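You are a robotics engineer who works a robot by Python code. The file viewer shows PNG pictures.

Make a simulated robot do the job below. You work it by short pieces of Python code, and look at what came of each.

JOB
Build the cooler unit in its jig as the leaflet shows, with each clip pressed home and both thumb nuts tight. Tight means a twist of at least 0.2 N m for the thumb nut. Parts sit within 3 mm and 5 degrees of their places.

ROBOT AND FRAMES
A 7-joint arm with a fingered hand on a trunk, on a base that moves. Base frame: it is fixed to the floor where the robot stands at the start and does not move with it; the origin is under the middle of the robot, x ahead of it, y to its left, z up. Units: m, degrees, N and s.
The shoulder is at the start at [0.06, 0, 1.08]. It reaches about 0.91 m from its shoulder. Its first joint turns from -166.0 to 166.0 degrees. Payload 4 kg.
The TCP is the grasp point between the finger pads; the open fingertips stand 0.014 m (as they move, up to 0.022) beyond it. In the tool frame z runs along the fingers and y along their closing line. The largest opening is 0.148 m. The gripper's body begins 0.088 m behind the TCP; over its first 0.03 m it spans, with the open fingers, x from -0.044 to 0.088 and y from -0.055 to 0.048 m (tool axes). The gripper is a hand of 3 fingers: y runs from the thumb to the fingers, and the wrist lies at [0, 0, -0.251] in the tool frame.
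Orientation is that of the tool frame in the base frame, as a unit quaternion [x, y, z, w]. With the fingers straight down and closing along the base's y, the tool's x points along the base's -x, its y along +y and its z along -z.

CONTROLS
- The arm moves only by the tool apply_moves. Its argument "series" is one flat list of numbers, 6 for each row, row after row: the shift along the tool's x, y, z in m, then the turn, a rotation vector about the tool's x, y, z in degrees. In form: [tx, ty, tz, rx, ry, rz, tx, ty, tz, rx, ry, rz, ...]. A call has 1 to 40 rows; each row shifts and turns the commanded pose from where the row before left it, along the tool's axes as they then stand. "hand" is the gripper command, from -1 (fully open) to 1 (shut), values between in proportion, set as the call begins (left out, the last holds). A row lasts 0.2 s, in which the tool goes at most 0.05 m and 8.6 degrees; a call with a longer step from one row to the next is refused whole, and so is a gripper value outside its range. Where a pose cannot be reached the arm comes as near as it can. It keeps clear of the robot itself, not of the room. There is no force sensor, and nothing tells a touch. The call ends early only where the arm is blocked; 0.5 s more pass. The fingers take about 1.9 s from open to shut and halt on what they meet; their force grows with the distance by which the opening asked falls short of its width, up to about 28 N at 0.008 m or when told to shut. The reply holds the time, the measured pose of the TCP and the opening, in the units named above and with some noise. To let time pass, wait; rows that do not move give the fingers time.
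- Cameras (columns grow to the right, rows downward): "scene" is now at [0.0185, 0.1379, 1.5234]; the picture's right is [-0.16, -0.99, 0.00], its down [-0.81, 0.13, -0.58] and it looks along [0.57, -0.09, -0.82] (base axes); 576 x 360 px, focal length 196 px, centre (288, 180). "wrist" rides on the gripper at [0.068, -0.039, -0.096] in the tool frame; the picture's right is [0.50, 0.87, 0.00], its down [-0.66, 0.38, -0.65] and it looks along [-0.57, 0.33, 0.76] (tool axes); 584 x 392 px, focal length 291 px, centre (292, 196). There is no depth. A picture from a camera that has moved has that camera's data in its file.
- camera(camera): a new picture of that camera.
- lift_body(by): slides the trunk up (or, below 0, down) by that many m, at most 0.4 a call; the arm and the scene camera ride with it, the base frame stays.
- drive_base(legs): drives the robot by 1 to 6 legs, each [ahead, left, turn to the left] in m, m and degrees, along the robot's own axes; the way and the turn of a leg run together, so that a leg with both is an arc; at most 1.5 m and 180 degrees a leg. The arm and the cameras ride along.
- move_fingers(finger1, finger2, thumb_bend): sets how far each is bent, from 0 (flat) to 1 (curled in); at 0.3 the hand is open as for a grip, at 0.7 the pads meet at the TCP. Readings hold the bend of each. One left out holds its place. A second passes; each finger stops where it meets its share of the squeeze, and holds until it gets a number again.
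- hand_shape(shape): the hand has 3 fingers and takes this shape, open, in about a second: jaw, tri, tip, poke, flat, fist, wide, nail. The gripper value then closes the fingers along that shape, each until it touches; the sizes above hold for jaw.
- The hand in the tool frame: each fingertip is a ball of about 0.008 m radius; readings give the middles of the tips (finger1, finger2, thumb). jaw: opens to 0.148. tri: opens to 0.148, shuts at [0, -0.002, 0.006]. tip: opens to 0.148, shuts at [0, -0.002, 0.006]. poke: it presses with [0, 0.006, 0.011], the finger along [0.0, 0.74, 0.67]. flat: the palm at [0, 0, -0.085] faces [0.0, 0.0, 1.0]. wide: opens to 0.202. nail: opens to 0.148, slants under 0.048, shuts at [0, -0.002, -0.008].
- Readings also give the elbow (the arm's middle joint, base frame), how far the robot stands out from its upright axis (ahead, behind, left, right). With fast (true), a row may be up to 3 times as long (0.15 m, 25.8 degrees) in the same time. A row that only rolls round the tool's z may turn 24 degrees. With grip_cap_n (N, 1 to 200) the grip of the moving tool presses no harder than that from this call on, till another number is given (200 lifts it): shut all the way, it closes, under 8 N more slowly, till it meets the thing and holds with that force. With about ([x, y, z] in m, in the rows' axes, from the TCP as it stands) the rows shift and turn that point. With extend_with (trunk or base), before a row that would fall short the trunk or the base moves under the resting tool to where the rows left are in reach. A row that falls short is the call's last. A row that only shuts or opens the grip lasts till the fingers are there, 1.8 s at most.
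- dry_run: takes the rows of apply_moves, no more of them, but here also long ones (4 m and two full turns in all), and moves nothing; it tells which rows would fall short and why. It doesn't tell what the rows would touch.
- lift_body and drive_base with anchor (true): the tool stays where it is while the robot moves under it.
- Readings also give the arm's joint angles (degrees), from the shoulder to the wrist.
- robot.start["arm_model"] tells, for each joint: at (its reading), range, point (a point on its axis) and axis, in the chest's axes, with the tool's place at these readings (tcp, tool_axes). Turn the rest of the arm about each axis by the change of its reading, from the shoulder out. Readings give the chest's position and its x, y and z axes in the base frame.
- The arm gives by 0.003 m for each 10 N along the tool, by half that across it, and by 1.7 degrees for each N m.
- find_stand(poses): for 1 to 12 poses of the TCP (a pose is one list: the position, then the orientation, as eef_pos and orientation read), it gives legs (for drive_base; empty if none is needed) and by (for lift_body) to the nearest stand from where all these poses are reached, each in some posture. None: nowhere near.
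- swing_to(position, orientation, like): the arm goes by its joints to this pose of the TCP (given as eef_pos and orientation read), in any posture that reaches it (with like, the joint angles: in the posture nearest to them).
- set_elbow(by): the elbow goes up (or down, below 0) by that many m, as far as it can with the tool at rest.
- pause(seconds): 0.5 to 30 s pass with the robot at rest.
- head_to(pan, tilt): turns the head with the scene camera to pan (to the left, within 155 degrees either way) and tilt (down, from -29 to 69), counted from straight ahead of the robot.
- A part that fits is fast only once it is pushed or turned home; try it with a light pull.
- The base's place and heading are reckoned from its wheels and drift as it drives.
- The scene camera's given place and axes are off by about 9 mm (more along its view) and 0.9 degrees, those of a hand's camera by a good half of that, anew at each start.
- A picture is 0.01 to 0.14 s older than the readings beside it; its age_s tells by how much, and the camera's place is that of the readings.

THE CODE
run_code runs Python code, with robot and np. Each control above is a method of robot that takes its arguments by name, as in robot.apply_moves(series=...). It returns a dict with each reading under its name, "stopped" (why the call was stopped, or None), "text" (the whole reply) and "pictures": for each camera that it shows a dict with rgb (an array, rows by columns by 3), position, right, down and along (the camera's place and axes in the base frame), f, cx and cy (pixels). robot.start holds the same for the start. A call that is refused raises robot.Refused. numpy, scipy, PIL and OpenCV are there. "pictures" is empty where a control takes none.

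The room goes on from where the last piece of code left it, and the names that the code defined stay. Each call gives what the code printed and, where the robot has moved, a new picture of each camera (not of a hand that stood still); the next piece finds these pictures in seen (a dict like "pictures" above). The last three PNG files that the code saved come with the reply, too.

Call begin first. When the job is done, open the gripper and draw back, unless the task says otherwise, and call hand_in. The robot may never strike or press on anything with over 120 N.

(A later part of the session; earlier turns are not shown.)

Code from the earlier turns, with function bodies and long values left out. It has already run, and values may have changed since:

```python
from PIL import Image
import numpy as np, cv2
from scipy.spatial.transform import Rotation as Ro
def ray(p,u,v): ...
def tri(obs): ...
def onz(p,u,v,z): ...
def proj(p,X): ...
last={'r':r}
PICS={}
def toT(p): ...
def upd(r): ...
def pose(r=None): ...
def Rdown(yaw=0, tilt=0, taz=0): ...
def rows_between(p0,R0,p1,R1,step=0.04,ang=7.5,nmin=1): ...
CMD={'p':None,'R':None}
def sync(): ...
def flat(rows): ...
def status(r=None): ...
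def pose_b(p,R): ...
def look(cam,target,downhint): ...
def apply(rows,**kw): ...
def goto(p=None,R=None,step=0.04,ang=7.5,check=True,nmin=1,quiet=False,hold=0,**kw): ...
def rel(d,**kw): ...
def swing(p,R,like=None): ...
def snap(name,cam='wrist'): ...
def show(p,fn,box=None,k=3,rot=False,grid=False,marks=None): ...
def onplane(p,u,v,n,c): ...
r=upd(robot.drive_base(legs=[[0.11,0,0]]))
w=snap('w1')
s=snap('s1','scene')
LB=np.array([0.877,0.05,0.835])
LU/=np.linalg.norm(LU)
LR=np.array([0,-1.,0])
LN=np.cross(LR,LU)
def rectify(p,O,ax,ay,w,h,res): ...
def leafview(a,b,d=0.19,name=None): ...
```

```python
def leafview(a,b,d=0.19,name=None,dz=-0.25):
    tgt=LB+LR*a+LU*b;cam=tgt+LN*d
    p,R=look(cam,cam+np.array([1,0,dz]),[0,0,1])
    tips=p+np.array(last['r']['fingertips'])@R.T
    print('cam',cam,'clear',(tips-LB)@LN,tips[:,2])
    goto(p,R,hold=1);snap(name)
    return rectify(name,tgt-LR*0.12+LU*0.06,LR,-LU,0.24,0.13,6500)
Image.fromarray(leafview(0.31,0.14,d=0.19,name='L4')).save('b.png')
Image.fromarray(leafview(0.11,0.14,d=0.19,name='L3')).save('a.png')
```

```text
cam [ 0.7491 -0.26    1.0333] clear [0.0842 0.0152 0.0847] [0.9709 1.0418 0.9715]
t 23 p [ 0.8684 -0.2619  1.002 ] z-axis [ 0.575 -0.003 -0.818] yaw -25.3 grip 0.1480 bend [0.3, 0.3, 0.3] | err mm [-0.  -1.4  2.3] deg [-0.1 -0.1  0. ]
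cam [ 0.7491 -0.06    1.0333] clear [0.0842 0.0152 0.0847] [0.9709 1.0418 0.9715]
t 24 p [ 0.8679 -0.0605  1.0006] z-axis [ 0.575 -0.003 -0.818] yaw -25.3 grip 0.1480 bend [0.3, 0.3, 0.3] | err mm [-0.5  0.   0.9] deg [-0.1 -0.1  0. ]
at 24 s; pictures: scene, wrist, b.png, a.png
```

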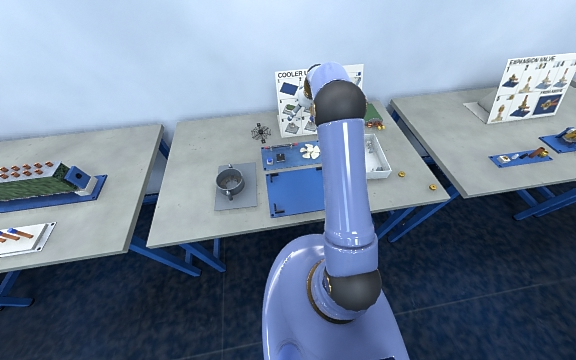

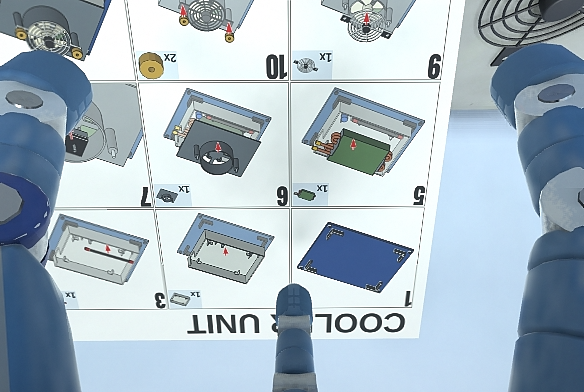

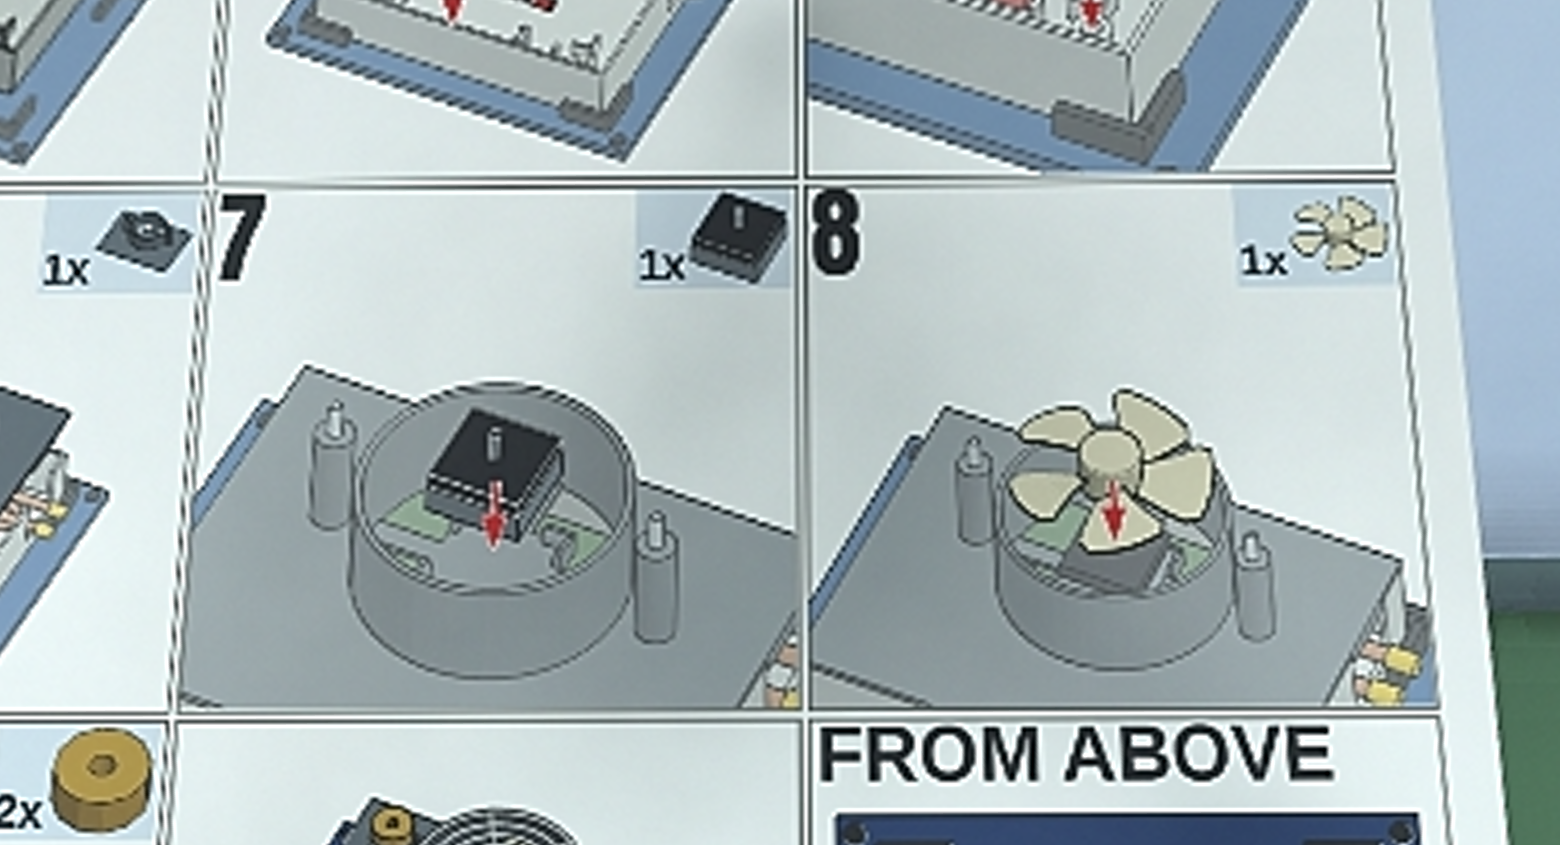

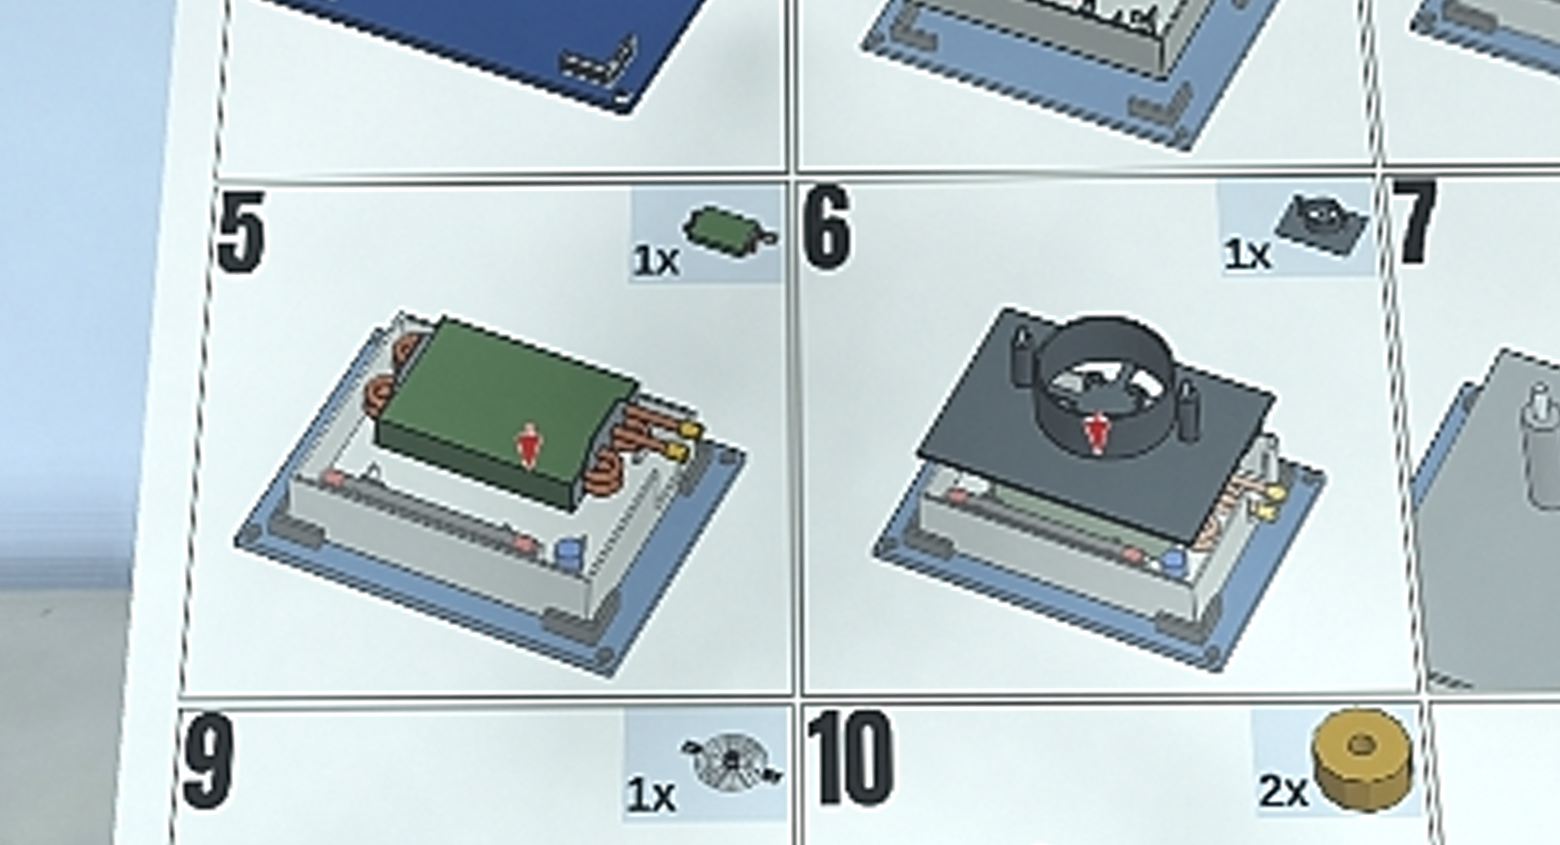

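```python
def leafview2(a,b,bt,d,name,dz):
    tgt=LB+LR*a+LU*b;cam=tgt+LN*d
    p,R=look(cam,cam+np.array([1,0,dz]),[0,0,1])
    tips=p+np.array(last['r']['fingertips'])@R.T
    print('cam',cam,'clear',(tips-LB)@LN,tips[:,2])
    goto(p,R,hold=1);snap(name)
    return rectify(name,LB+LR*a+LU*bt-LR*0.12+LU*0.06,LR,-LU,0.24,0.12,6500)
Image.fromarray(leafview2(0.11,0.085,0.055,0.205,'L5',-0.28)).save('a.png')
Image.fromarray(leafview2(0.31,0.085,0.055,0.205,'L6',-0.28)).save('b.png')
```

```text
cam [ 0.7155 -0.06    0.9872] clear [0.1    0.0282 0.1005] [0.9223 0.9904 0.9229]
t 25 p [ 0.8336 -0.0609  0.9522] z-axis [ 0.555  0.    -0.832] yaw -25.8 grip 0.1480 bend [0.3, 0.3, 0.3] | err mm [-0.2 -0.5  1.9] deg [ 0.2 -0.3 -0. ]
cam [ 0.7155 -0.26    0.9872] clear [0.1    0.0282 0.1005] [0.9223 0.9904 0.9229]
t 27 p [ 0.8347 -0.2617  0.9524] z-axis [ 0.556  0.001 -0.832] yaw -25.7 grip 0.1480 bend [0.3, 0.3, 0.3] | err mm [ 0.9 -1.2  2.1] deg [ 0.2 -0.3  0.1]
at 27 s; pictures: scene, wrist, a.png, b.png
```

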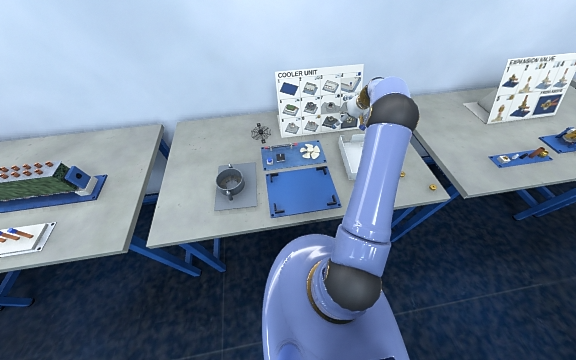

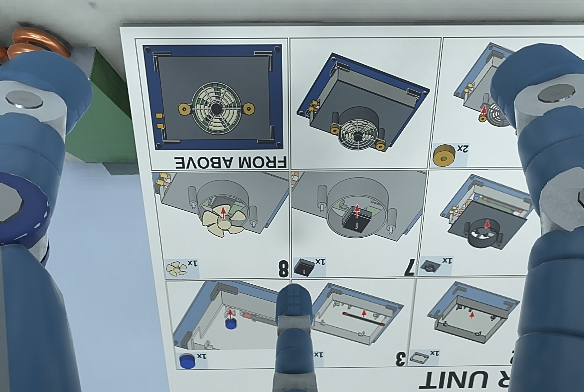

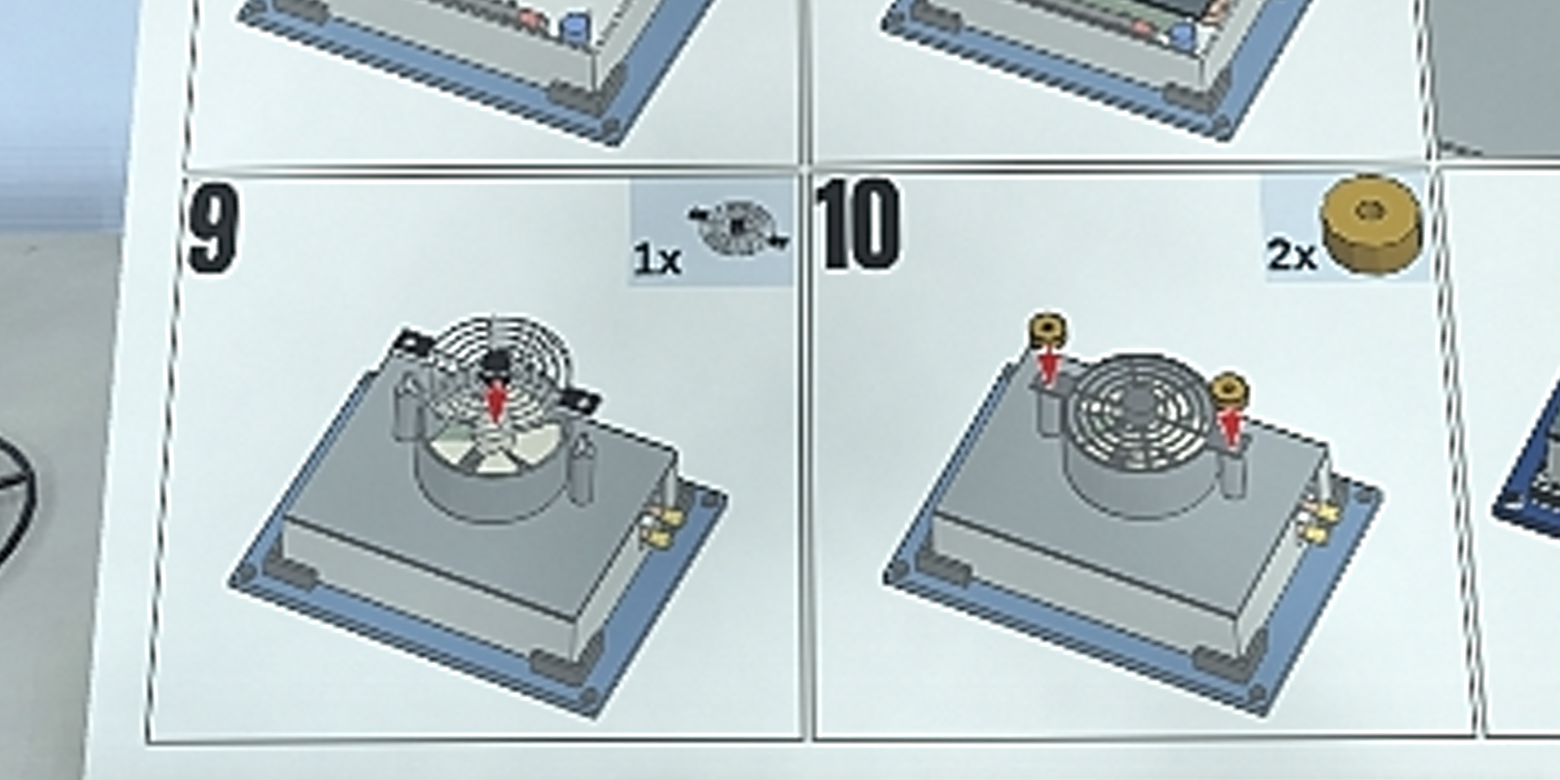

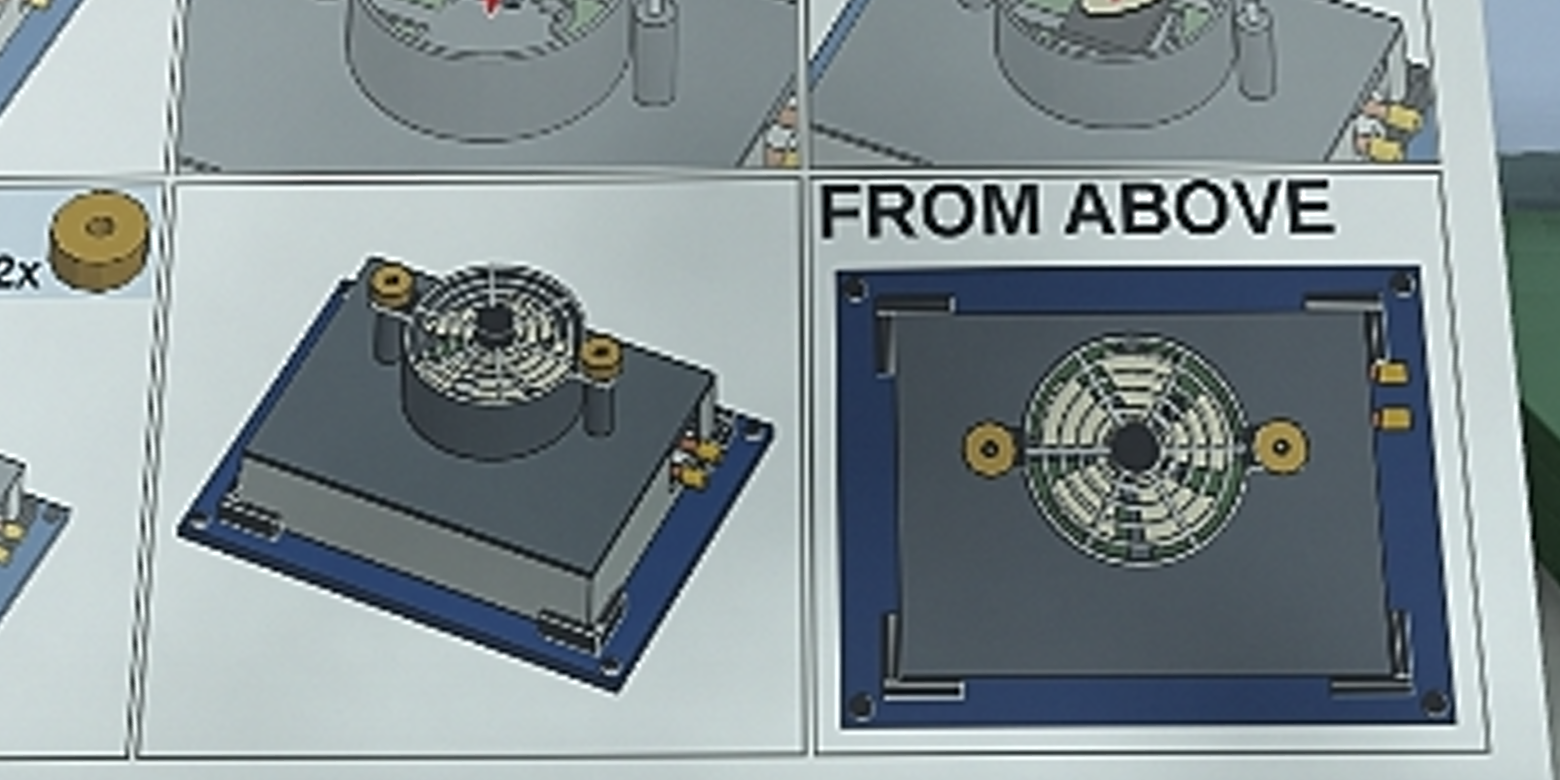

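```python
rel([-0.1,0,0.08])
def viewpose(target,dist,az,el,v_off=0):
    # camera looks toward azimuth az, pitched down by el (90 = straight down); picture's down = away
    a=np.radians(az);e=np.radians(el)
    d=np.array([np.cos(a)*np.cos(e),np.sin(a)*np.cos(e),-np.sin(e)])
    cam=np.array(target,float)-d*dist
    e2=e-np.radians(v_off)
    d2=np.array([np.cos(a)*np.cos(e2),np.sin(a)*np.cos(e2),-np.sin(e2)])
    dn=np.array([np.cos(a)*np.sin(e2),np.sin(a)*np.sin(e2),np.cos(e2)])
    return look(cam,cam+d2,dn)
def view(name,target,dist,az,el,v_off=10,minz=0.93):
    p,R=viewpose(target,dist,az,el,v_off)
    tips=p+np.array(last['r']['fingertips'])@R.T
    assert tips[:,2].min()>minz,tips
    goto(p,R,hold=2,quiet=True)
    return snap(name)
def mosaic(names,fn,cols=3,k=1):
    ims=[PICS[n]['rgb'].copy() for n in names]
    for im,n in zip(ims,names): cv2.putText(im,n,(5,15),0,0.5,(255,255,0),1)
    while len(ims)%cols: ims.append(np.zeros_like(ims[0]))
    m=np.vstack([np.hstack(ims[i:i+cols]) for i in range(0,len(ims),cols)])
    Image.fromarray(cv2.resize(m,None,fx=k,fy=k,interpolation=cv2.INTER_CUBIC)).save(fn)
names=[]
for i,(az,el,dist) in enumerate([(0,60,0.36),(0,80,0.33),(45,62,0.36),(-45,60,0.36),(-90,60,0.36),(-90,80,0.33),(-135,65,0.36),(-180,70,0.34),(-215,65,0.35)]):
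    try:
        view('c%d'%i,[0.60,0,0.84],dist,az,el);names.append('c%d'%i);print(i,last['r']['joint angles'],last['r']['chest position'])
    except Exception as e: print(i,e)
mosaic(names,'a.png')
```

```text
t 28 p [ 0.7338 -0.2611  1.0321] z-axis [ 0.555 -0.007 -0.832] yaw -26.1 grip 0.1480 bend [0.3, 0.3, 0.3] | err mm [-0.1 -0.6  1.8] deg [-0.1 -0.3 -0.4]
0 [3.9, -1.7, 3.9, 118.2, -0.2, 64.4, -59.7] [0.1053, 0.03, 1.0807]
1 [2.8, 27.2, 4.2, 83.4, -1.7, 90.2, -58.5] [0.1053, 0.03, 1.0807]
2 [15.1, 5.4, 6.7, 109.1, -3.5, 67.1, -112.3] [0.1053, 0.0301, 1.0807]
3 [-0.1, 4.2, 11.5, 111.2, -0.1, 65.4, -3.2] [0.1053, 0.0301, 1.0807]
4 [-6.4, 16.5, 7.9, 95.2, -1.3, 68.5, 44.8] [0.1052, 0.03, 1.0807]
5 [13.7, 16.6, 5.2, 99.6, 20.8, 68.6, 13.1] [0.1053, 0.03, 1.0807]
6 [-6.3, 21.3, -1.8, 86.8, 5.0, 67.6, 78.1] [0.1052, 0.03, 1.0807]
7 [-9.5, 16.7, -11.6, 97.0, 4.6, 55.7, 116.2] [0.1053, 0.0301, 1.0807]
8 [-10.7, 22.8, -19.5, 87.8, 5.4, 65.3, 145.9] [0.1052, 0.03, 1.0807]
at 47 s; pictures: scene, wrist, a.png
```

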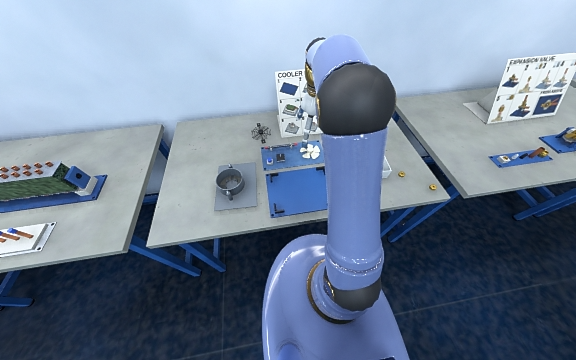

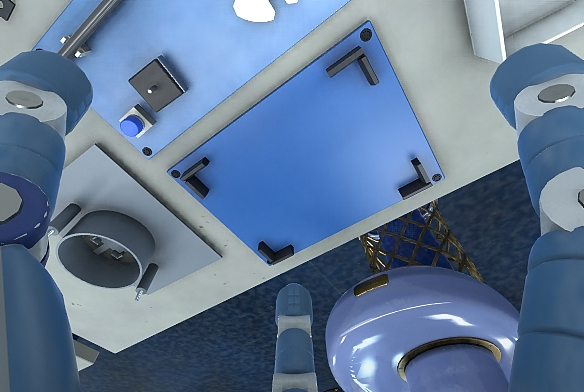

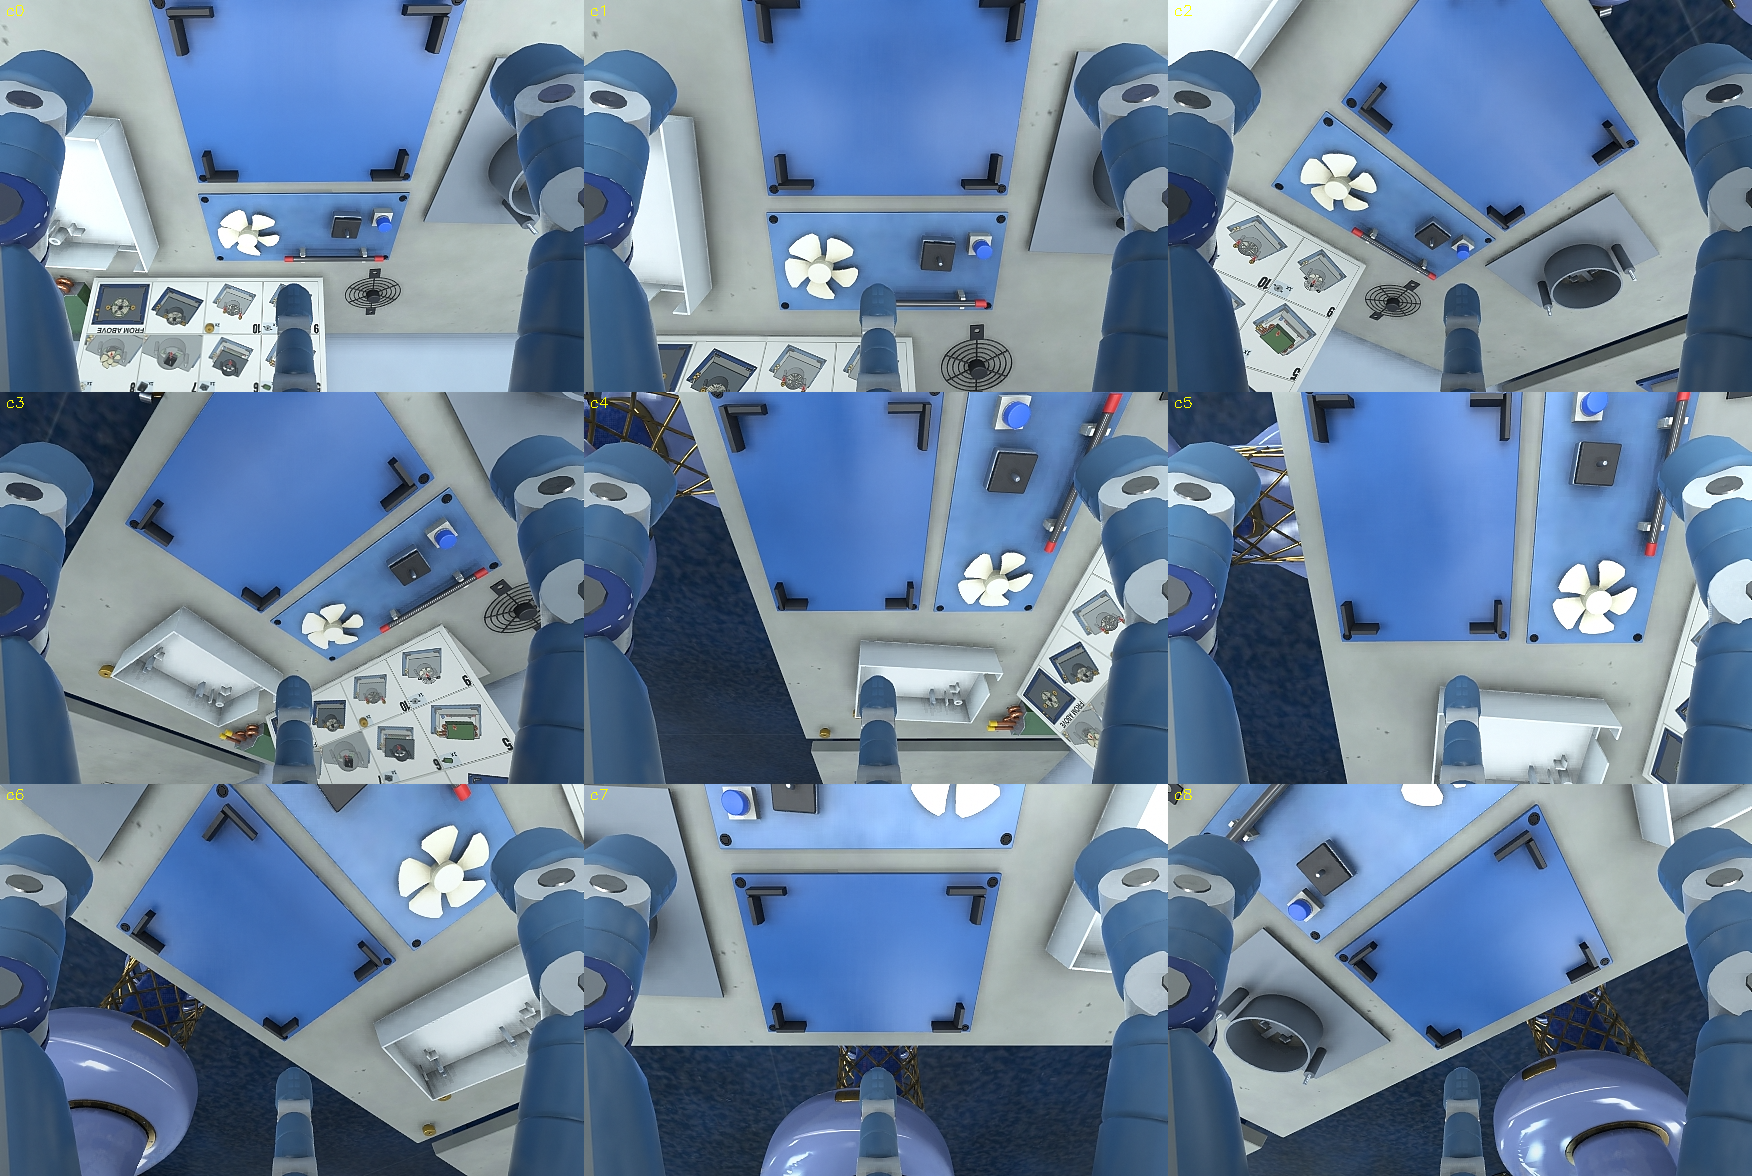

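```python
A=[]
for i in range(8):
    p=snap('tmp');A.append(np.r_[p['tool'][0],p['position'],p['along'],p['right'],last['r']['t']])
A=np.array(A);print(A);print(A.std(0)*1000)
print(last['r']['text'])
```

```text
[[ 0.6653 -0.0464  1.0558  0.7227 -0.0875  1.1601 -0.4656  0.3319 -0.8204 -0.5746 -0.8184 -0.005  46.8   ]
 [ 0.6653 -0.0464  1.0558  0.7227 -0.0875  1.1601 -0.4656  0.3319 -0.8204 -0.5746 -0.8184 -0.005  46.8   ]
 [ 0.6653 -0.0464  1.0558  0.7227 -0.0875  1.1601 -0.4656  0.3319 -0.8204 -0.5746 -0.8184 -0.005  46.8   ]
 [ 0.6653 -0.0464  1.0558  0.7227 -0.0875  1.1601 -0.4656  0.3319 -0.8204 -0.5746 -0.8184 -0.005  46.8   ]
 [ 0.6653 -0.0464  1.0558  0.7227 -0.0875  1.1601 -0.4656  0.3319 -0.8204 -0.5746 -0.8184 -0.005  46.8   ]
 [ 0.6653 -0.0464  1.0558  0.7227 -0.0875  1.1601 -0.4656  0.3319 -0.8204 -0.5746 -0.8184 -0.005  46.8   ]
 [ 0.6653 -0.0464  1.0558  0.7227 -0.0875  1.1601 -0.4656  0.3319 -0.8204 -0.5746 -0.8184 -0.005  46.8   ]
 [ 0.6653 -0.0464  1.0558  0.7227 -0.0875  1.1601 -0.4656  0.3319 -0.8204 -0.5746 -0.8184 -0.005  46.8   ]]
[0. 0. 0. 0. 0. 0. 0. 0. 0. 0. 0. 0. 0.]
t: 46.8
eef_pos: [0.6523, 0.1388, 1.0558]
orientation: [0.908, -0.415, 0.051, -0.007]
grip_width: 0.148
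shape: jaw
bend: [0.3, 0.3, 0.3]
fingertips: [[0.0709, 0.0408, 0.0063], [-0.0714, 0.0408, 0.0062], [-0.0006, -0.0827, 0.006]]
joint angles: [-10.7, 22.8, -19.5, 87.8, 5.4, 65.3, 145.9]
elbow: [0.3156, 0.1106, 1.3773]
joints allow a turn about the tool's z of: [30.0, -360.0]
trunk travel left (down, up): [-0.515, 0.075]
robot x, y, heading: [0.1084, 0.0307, 16.0]
stands out: [0.643, 0.345, 0.326, 0.301]
chest position: [0.1052, 0.03, 1.0807]
chest axes: [[0.9615, 0.2749, 0.0], [-0.2749, 0.9615, -0.0001], [0.0, 0.0001, 1.0]]
head pan, tilt: [-9.5, 54.9]
at 47 s; pictures: none, as the robot has not moved
```

```python
A=[]
for i in range(8):
    upd(robot.pause(seconds=0.5));p=snap('tmp');A.append(np.r_[p['tool'][0],p['position'],p['along'],p['right'],last['r']['t']])
A=np.array(A);print(A);print(A.std(0)*1000);print(CMD['p'])
c7=PICS['c7'];c1=PICS['c1']
SC={'jFL':onz(c7,740-584,882-784,0.842),'jFR':onz(c7,992-584,882-784,0.842),'jNL':onz(c7,773-584,1028-784,0.842),'jNR':onz(c7,966-584,1028-784,0.842),
    'pNL':onz(c7,727-584,839-784,0.842),'pNR':onz(c7,1005-584,839-784,0.842),'pFR':onz(c1,785-584,305,0.842),'pFL':onz(c1,988-584,305,0.842)}
for k,v in SC.items(): print(k,v)
def crops(names,pts,fn,h=14,k=5,cur=None):
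    rows=[]
    for n in names:
        p=PICS[n];row=[]
        for j,X in enumerate(pts):
            u,v=proj(p,X)
            M=np.array([[1/k,0,u-h-0.5+0.5/k],[0,1/k,v-h-0.5+0.5/k]])
            c=cv2.warpAffine(p['rgb'],M,(2*h*k,2*h*k),flags=cv2.INTER_CUBIC|cv2.WARP_INVERSE_MAP)
            cv2.circle(c,(h*k,h*k),1,(255,0,255),-1)
            if cur is not None and (n,j) in cur:
                a,b=cur[(n,j)];cv2.circle(c,(int((a-u+h)*k),int((b-v+h)*k)),2,(0,255,0),-1)
            cv2.putText(c,'%s/%d'%(n,j),(2,10),0,0.35,(255,255,0),1)
            row.append(c)
        rows.append(np.hstack(row))
    Image.fromarray(np.vstack(rows)).save(fn)
crops(names,list(SC.values()),'a.png')
```

```text
[[ 0.6654 -0.0462  1.0558  0.7217 -0.0874  1.1601 -0.4648  0.3301 -0.8216 -0.5723 -0.82   -0.0058 47.3   ]
 [ 0.6654 -0.0462  1.0559  0.7217 -0.0874  1.1601 -0.4647  0.33   -0.8216 -0.5721 -0.8202 -0.0059 47.8   ]
 [ 0.6654 -0.0462  1.0558  0.7217 -0.0874  1.1601 -0.4648  0.33   -0.8216 -0.5721 -0.8202 -0.0058 48.3   ]
 [ 0.6654 -0.0462  1.0558  0.7217 -0.0874  1.1601 -0.4648  0.33   -0.8216 -0.5721 -0.8202 -0.0059 48.9   ]
 [ 0.6655 -0.0461  1.0559  0.7217 -0.0874  1.1601 -0.4647  0.33   -0.8216 -0.5721 -0.8202 -0.0059 49.4   ]
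 [ 0.6654 -0.0462  1.0559  0.7217 -0.0874  1.1601 -0.4647  0.33   -0.8216 -0.5721 -0.8202 -0.0059 49.9   ]
 [ 0.6655 -0.0461  1.0559  0.7217 -0.0874  1.1601 -0.4647  0.33   -0.8216 -0.572  -0.8202 -0.0059 50.4   ]
 [ 0.6654 -0.0462  1.0558  0.7217 -0.0874  1.1601 -0.4647  0.33   -0.8216 -0.5721 -0.8202 -0.0059 50.9   ]]
[   0.0119    0.0416    0.05      0.        0.        0.        0.0428    0.04      0.        0.0669    0.0521    0.0433 1186.8419]
[ 0.6657 -0.0454  1.0536]
jFL [0.6541 0.1458 0.842 ]
jFR [ 0.6551 -0.1214  0.842 ]
jNL [0.4569 0.145  0.842 ]
jNR [ 0.4582 -0.1247  0.842 ]
pNL [0.6953 0.1493 0.842 ]
pNR [ 0.6962 -0.126   0.842 ]
pFR [ 0.824 -0.126  0.842]
pFL [0.8224 0.1544 0.842 ]
at 51 s; pictures: scene, wrist, a.png
```

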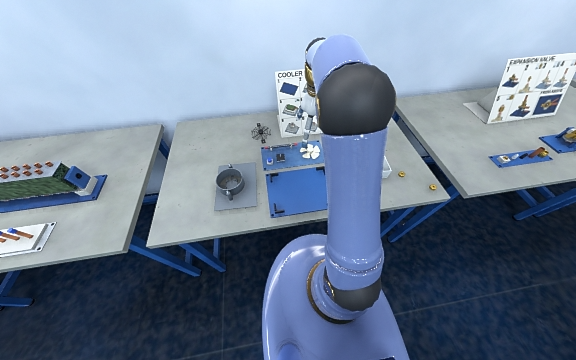

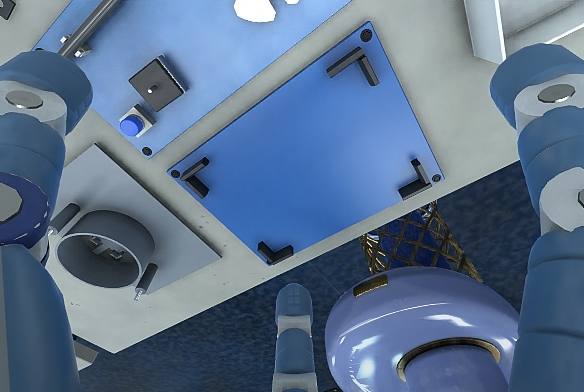

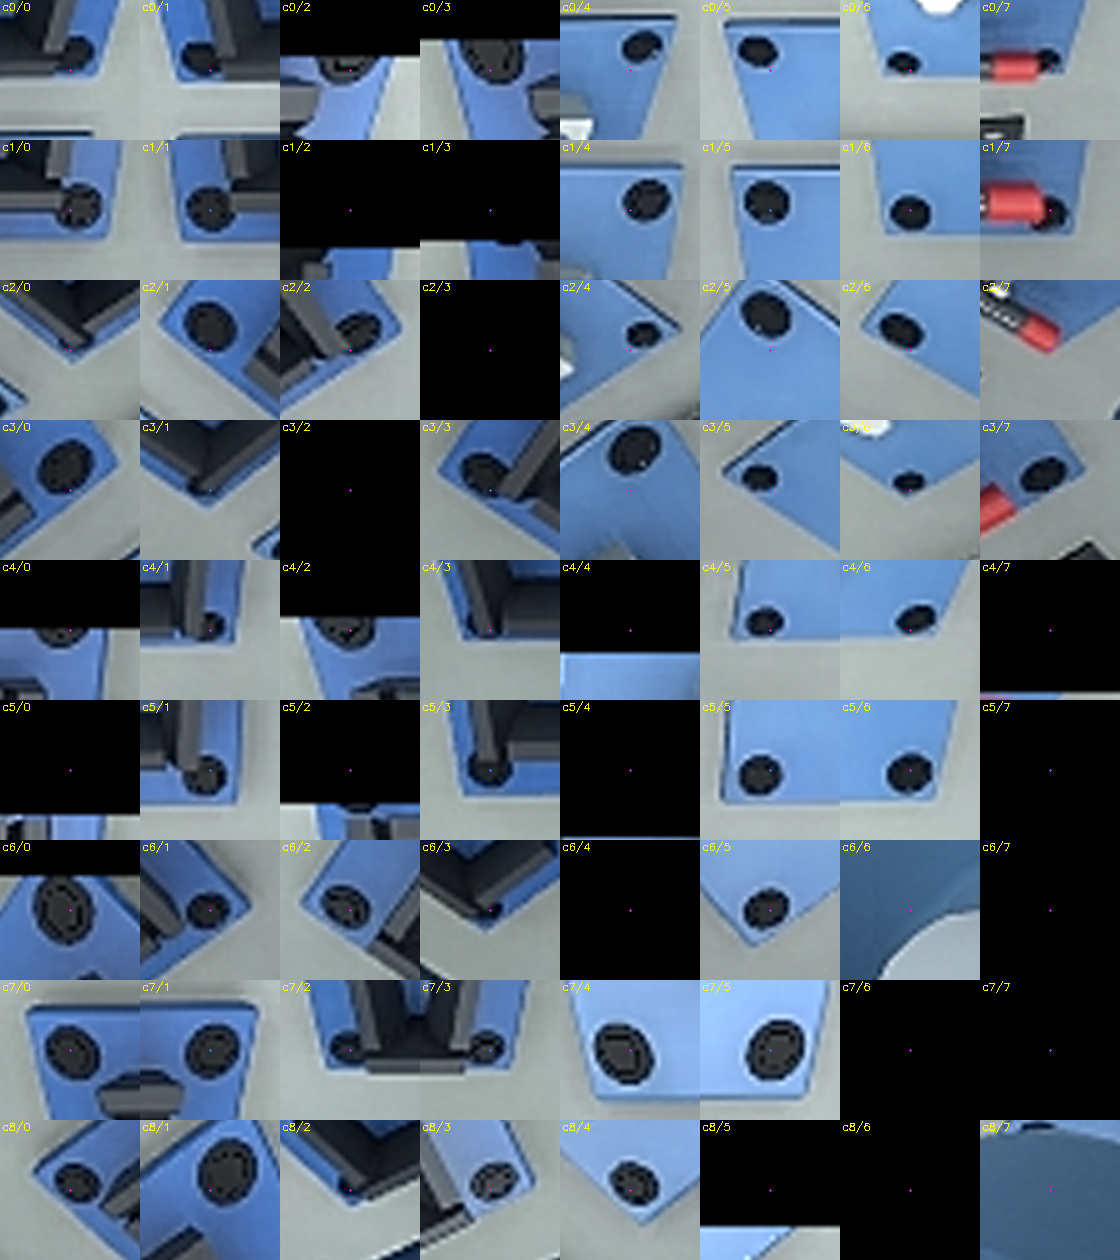

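```python
def settle(t=0.6):
    upd(robot.pause(seconds=t))
def fine(p=None,R=None,n=2,tol=0.0003,**kw):
    # free-air only: go, settle, and correct by the measured pose
    p=CMD['p'].copy() if p is None else np.array(p,float); R=CMD['R'].copy() if R is None else R
    goto(p,R,quiet=True,**kw);settle()
    for i in range(n):
        q,Q=pose();e=np.linalg.norm(q-p);a=np.degrees(np.linalg.norm(Ro.from_matrix(Q@R.T).as_rotvec()))
        if e<tol and a<0.2: break
        sync();goto(p,R,quiet=True,check=False);settle()
    status()
def view(name,target,dist,az,el,v_off=10,minz=0.93):
    p,R=viewpose(target,dist,az,el,v_off)
    tips=p+np.array(last['r']['fingertips'])@R.T
    assert tips[:,2].min()>minz,tips
    goto(p,R,quiet=True);settle(0.8)
    return snap(name)
names=[]
L=[(-215,75,0.30,[0.62,0,0.84]),(-180,60,0.33,[0.62,0,0.84]),(-180,85,0.30,[0.66,0,0.84]),(-135,60,0.33,[0.66,0.02,0.84]),(-135,85,0.30,[0.68,0.05,0.84]),(-90,55,0.27,[0.70,-0.08,0.84]),(-90,85,0.33,[0.66,0.03,0.84]),
   (-45,55,0.33,[0.66,0,0.84]),(-45,88,0.30,[0.64,0,0.84]),(0,55,0.30,[0.68,0,0.84]),(0,88,0.35,[0.60,0,0.84]),(0,70,0.23,[0.68,0.10,0.84]),(45,55,0.33,[0.66,0,0.84]),(45,85,0.30,[0.64,0,0.84]),(80,60,0.30,[0.66,0.05,0.84])]
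for i,(az,el,dist,tg) in enumerate(L):
    try:
        view('d%d'%i,tg,dist,az,el,v_off=5,minz=0.92);names.append('d%d'%i);print(i,last['r']['joint angles'],last['r']['chest position'])
    except Exception as e: print(i,e)
mosaic(names,'a.png',cols=4,k=0.75)
```

```text
0 [-23.9, 15.8, -23.2, 109.1, -9.5, 39.7, 163.7] [0.1052, 0.03, 1.0807]
1 [-6.2, 31.4, -9.4, 78.8, 5.9, 64.2, 116.2] [0.1053, 0.03, 1.0807]
2 [-8.9, 10.1, -9.7, 118.6, 5.8, 20.5, 115.1] [0.1052, 0.03, 1.0807]
3 [-6.6, 35.7, 1.4, 71.2, 3.0, 68.6, 81.6] [0.1053, 0.0301, 1.0807]
4 [15.4, 18.9, 12.8, 106.3, 31.3, 38.5, 49.2] [0.1053, 0.03, 1.0807]
5 [6.9, 36.2, 9.7, 81.2, -5.5, 63.2, 33.8] [0.1053, 0.03, 1.0808]
6 [25.3, 28.9, 21.4, 86.5, 22.0, 71.0, 15.9] [0.1053, 0.03, 1.0808]
7 [10.5, 16.5, 24.9, 104.8, -6.8, 60.9, 2.0] [0.1052, 0.03, 1.0808]
8 [22.4, 46.2, 23.6, 64.4, 5.8, 97.6, -17.2] [0.1053, 0.03, 1.0808]
9 [25.4, 18.9, 30.6, 107.2, -11.4, 57.9, -49.8] [0.1052, 0.03, 1.0808]
10 [15.3, 43.2, 29.2, 62.4, -13.3, 112.2, -48.4] [0.1053, 0.03, 1.0811]
11 [[0.6092 0.1703 0.9473]
 [0.7277 0.0991 0.9137]
 [0.6095 0.0276 0.9479]]
12 [43.9, 18.7, 40.6, 105.0, -14.8, 61.8, -102.5] [0.1053, 0.03, 1.0811]
13 [9.3, 44.3, 32.3, 69.7, -34.7, 101.0, -81.9] [0.1053, 0.0301, 1.0811]
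14 [34.2, 33.3, 47.8, 92.2, -32.1, 69.4, -118.0] [0.1053, 0.03, 1.0803]
at 84 s; pictures: scene, wrist, a.png
```

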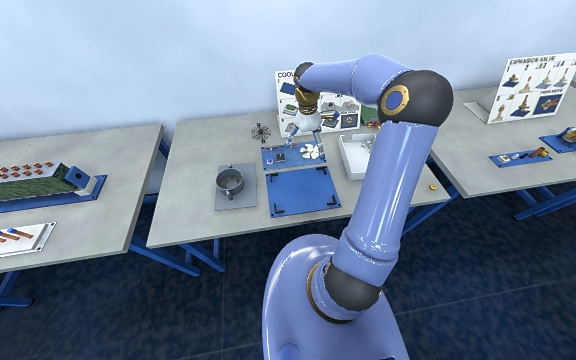

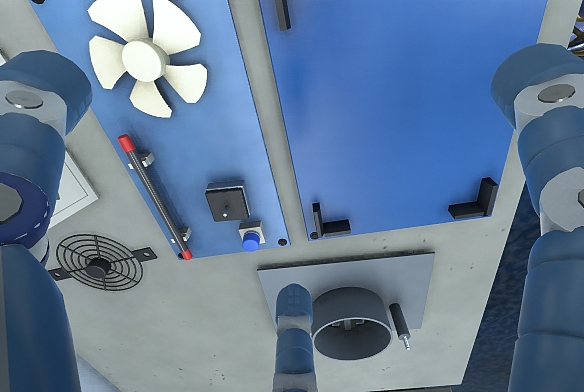

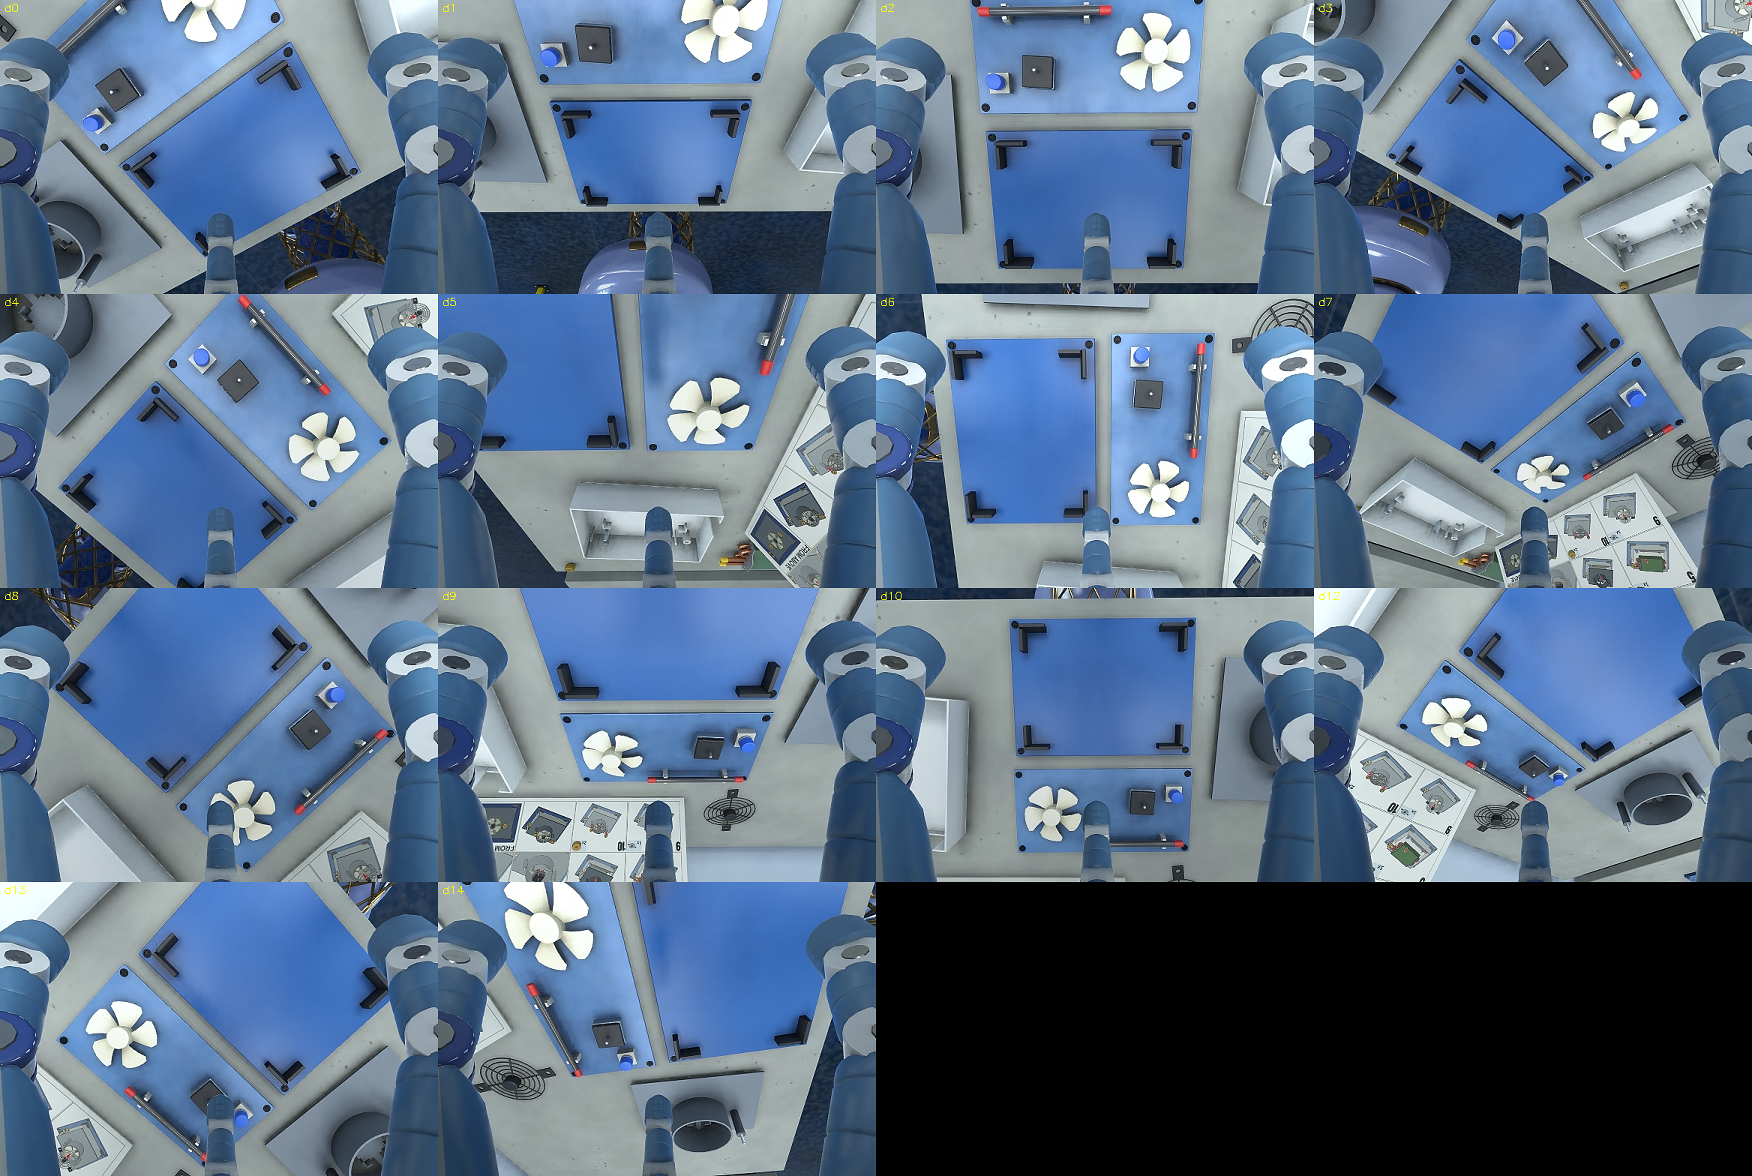

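```python
from scipy.optimize import least_squares
from scipy import ndimage as ndi
def blob(p,X,rad=0.0052,h=16):
    u,v=proj(p,X)
    if not(7<u<577 and 7<v<385): return None
    k=4
    M=np.array([[1/k,0,u-h-0.5+0.5/k],[0,1/k,v-h-0.5+0.5/k]])
    c=cv2.warpAffine(p['rgb'],M,(2*h*k,2*h*k),flags=cv2.INTER_CUBIC|cv2.WARP_INVERSE_MAP,borderMode=cv2.BORDER_CONSTANT).astype(float)
    B=c[...,2]
    blue=(c[...,2]-c[...,0]>50)
    if blue.sum()<500: return None
    thr=(np.median(B[blue])+40)/2
    m=ndi.binary_fill_holes(B<thr)
    m=ndi.binary_opening(m,iterations=3)
    lab,n=ndi.label(m);best=None
    for i in range(1,n+1):
        ys,xs=np.nonzero(lab==i)
        if len(xs)<150: continue
        if xs.min()==0 or ys.min()==0 or xs.max()==2*h*k-1 or ys.max()==2*h*k-1: continue
        C=np.cov(xs,ys);area=4*np.pi*np.sqrt(np.linalg.det(C))
        if len(xs)/area<0.985: continue
        o,d=ray(p,u,v);z=(X-o)@p['along'];exp=np.pi*(rad*p['f']/z*k)**2*abs(d[2])/(d@p['along'])
        if not 0.6<len(xs)/exp<1.6: continue
        du=(xs.mean()+.5)/k-h;dv=(ys.mean()+.5)/k-h
        if np.hypot(du,dv)<8 and (best is None or np.hypot(du,dv)<best[2]): best=(u+du,v+dv,np.hypot(du,dv),len(xs)/exp)
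    return best
pts0=np.array(list(SC.values()))
OBS={}
for n in names:
    for j,X in enumerate(pts0):
        b=blob(PICS[n],X)
        if b: OBS[(n,j)]=b[:2]
print(len(OBS))
def corr(p,x):
    q=dict(p);Rm=np.stack([p['right'],p['down'],p['along']],1);Rm=Ro.from_matrix(Rm).as_matrix()
    q['position']=p['position']+Rm@x[:3];R2=Rm@Ro.from_rotvec(x[3:6]).as_matrix()
    q['right'],q['down'],q['along']=R2.T
    if len(x)>6: q['f']=p['f']*(1+x[6])
    return q
def res(x,nc,OBS=OBS):
    P=x[nc:].reshape(-1,3);out=[];cache={}
    for (n,j),uv in OBS.items():
        if n not in cache: cache[n]=corr(PICS[n],x[:min(nc,7)])
        q=cache[n];w=proj(q,P[j])
        if nc>7:
            c=np.array([q['cx'],q['cy']]);w=c+(w-c)*(1+x[7]*(((w-c)/q['f'])**2).sum())
        out+=list(w-uv)
    return np.array(out)
for nc in (6,7,8):
    s=least_squares(res,np.r_[np.zeros(nc),pts0.ravel()],args=(nc,),loss='soft_l1',f_scale=0.5)
    J=s.jac;cov=np.linalg.inv(J.T@J)*np.mean(s.fun**2)
    print(nc,'rms',np.sqrt(np.mean(s.fun**2)),s.x[:3]*1000,np.degrees(s.x[3:6]),s.x[6:nc],'sd',np.sqrt(np.diag(cov))[:3]*1000)
    print(s.x[nc:].reshape(-1,3))
    if nc==6: s6=s
e=s6.fun.reshape(-1,2)
for n in names: print(n,[ (k[1],e[i].round(1).tolist()) for i,k in enumerate(OBS) if k[0]==n])
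```

```text
54
6 rms 0.4734190180286787 [ 0.3028 -4.1521 12.5528] [ 0.2967 -0.2615  0.6965] [] sd [0.5935 0.7515 0.8252]
[[ 0.6535  0.1444  0.827 ]
 [ 0.6515 -0.1236  0.8279]
 [ 0.4572  0.1458  0.8273]
 [ 0.4766 -0.1148  0.8543]
 [ 0.6948  0.1512  0.8238]
 [ 0.6926 -0.1312  0.8236]
 [ 0.8246 -0.1319  0.8241]
 [ 0.8282  0.1501  0.8209]]
7 rms 0.4724020361971592 [ 0.3055 -4.5231 10.5662] [ 0.2273 -0.2592  0.6862] [0.0069] sd [0.5886 0.8788 2.5534]
[[ 0.6535  0.1444  0.8269]
 [ 0.6515 -0.1236  0.8278]
 [ 0.4576  0.1456  0.8276]
 [ 0.2961 -0.1748  0.6248]
 [ 0.6947  0.1512  0.8237]
 [ 0.6926 -0.1311  0.8237]
 [ 0.8244 -0.1317  0.8242]
 [ 0.8279  0.1499  0.821 ]]
8 rms 0.4724661282011939 [ 0.2888 -4.5433 11.0997] [ 0.2239 -0.2583  0.6891] [ 0.0061 -0.0025] sd [0.5888 0.8811 3.1425]
[[ 0.6535  0.1443  0.8269]
 [ 0.6515 -0.1236  0.8279]
 [ 0.4574  0.1457  0.8275]
 [ 0.5425 -0.0929  0.9379]
 [ 0.6947  0.1511  0.8238]
 [ 0.6926 -0.131   0.8237]
 [ 0.8245 -0.1318  0.8242]
 [ 0.8279  0.15    0.821 ]]
d0 [(1, [0.3, -0.3]), (3, [-0.0, -0.0]), (4, [-0.2, -0.2]), (5, [0.2, -0.6])]
d1 [(0, [1.4, 0.4]), (1, [0.2, 0.4]), (4, [1.1, 0.7]), (5, [0.2, 0.4])]
d2 [(0, [0.1, -0.0]), (1, [-1.1, 0.4]), (4, [-0.3, 0.1]), (5, [-1.1, 0.4])]
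d3 [(0, [-0.1, 0.0]), (1, [-0.2, 0.3]), (2, [-0.2, 0.0]), (4, [-0.3, -0.0]), (5, [-0.1, 0.2]), (6, [-0.1, 0.3])]
d4 [(0, [0.3, -0.2]), (1, [0.3, -0.1]), (2, [0.1, -0.0]), (4, [0.2, -0.4]), (5, [0.4, -0.2]), (6, [0.4, -0.3])]
d5 [(1, [0.1, -0.2]), (5, [0.1, -0.2]), (6, [-0.3, -0.2])]
d6 [(0, [-0.1, -0.2]), (2, [0.0, 0.0]), (4, [0.0, -0.4]), (5, [0.3, -0.2]), (6, [0.3, -0.2]), (7, [-0.1, 0.3])]
d7 [(0, [0.6, -0.1]), (5, [0.3, 0.4]), (6, [0.4, 0.6]), (7, [0.3, -0.0])]
d8 [(4, [-0.6, -0.3]), (5, [-0.4, -0.7]), (6, [-0.5, -0.7])]
d9 [(5, [-1.0, -0.3]), (6, [-0.8, -0.1])]
d10 [(1, [0.1, 0.2]), (4, [-0.5, 0.1]), (5, [0.1, 0.0]), (6, [0.0, -0.1])]
d12 [(1, [-0.1, -0.3]), (4, [-0.3, -0.1]), (6, [-0.1, -0.2])]
d13 [(1, [-0.0, 1.6]), (4, [-0.1, 1.5]), (5, [-0.0, 1.5]), (6, [-0.0, 1.4])]
d14 [(4, [0.1, -0.3])]
at 84 s; pictures: none, as the robot has not moved
```

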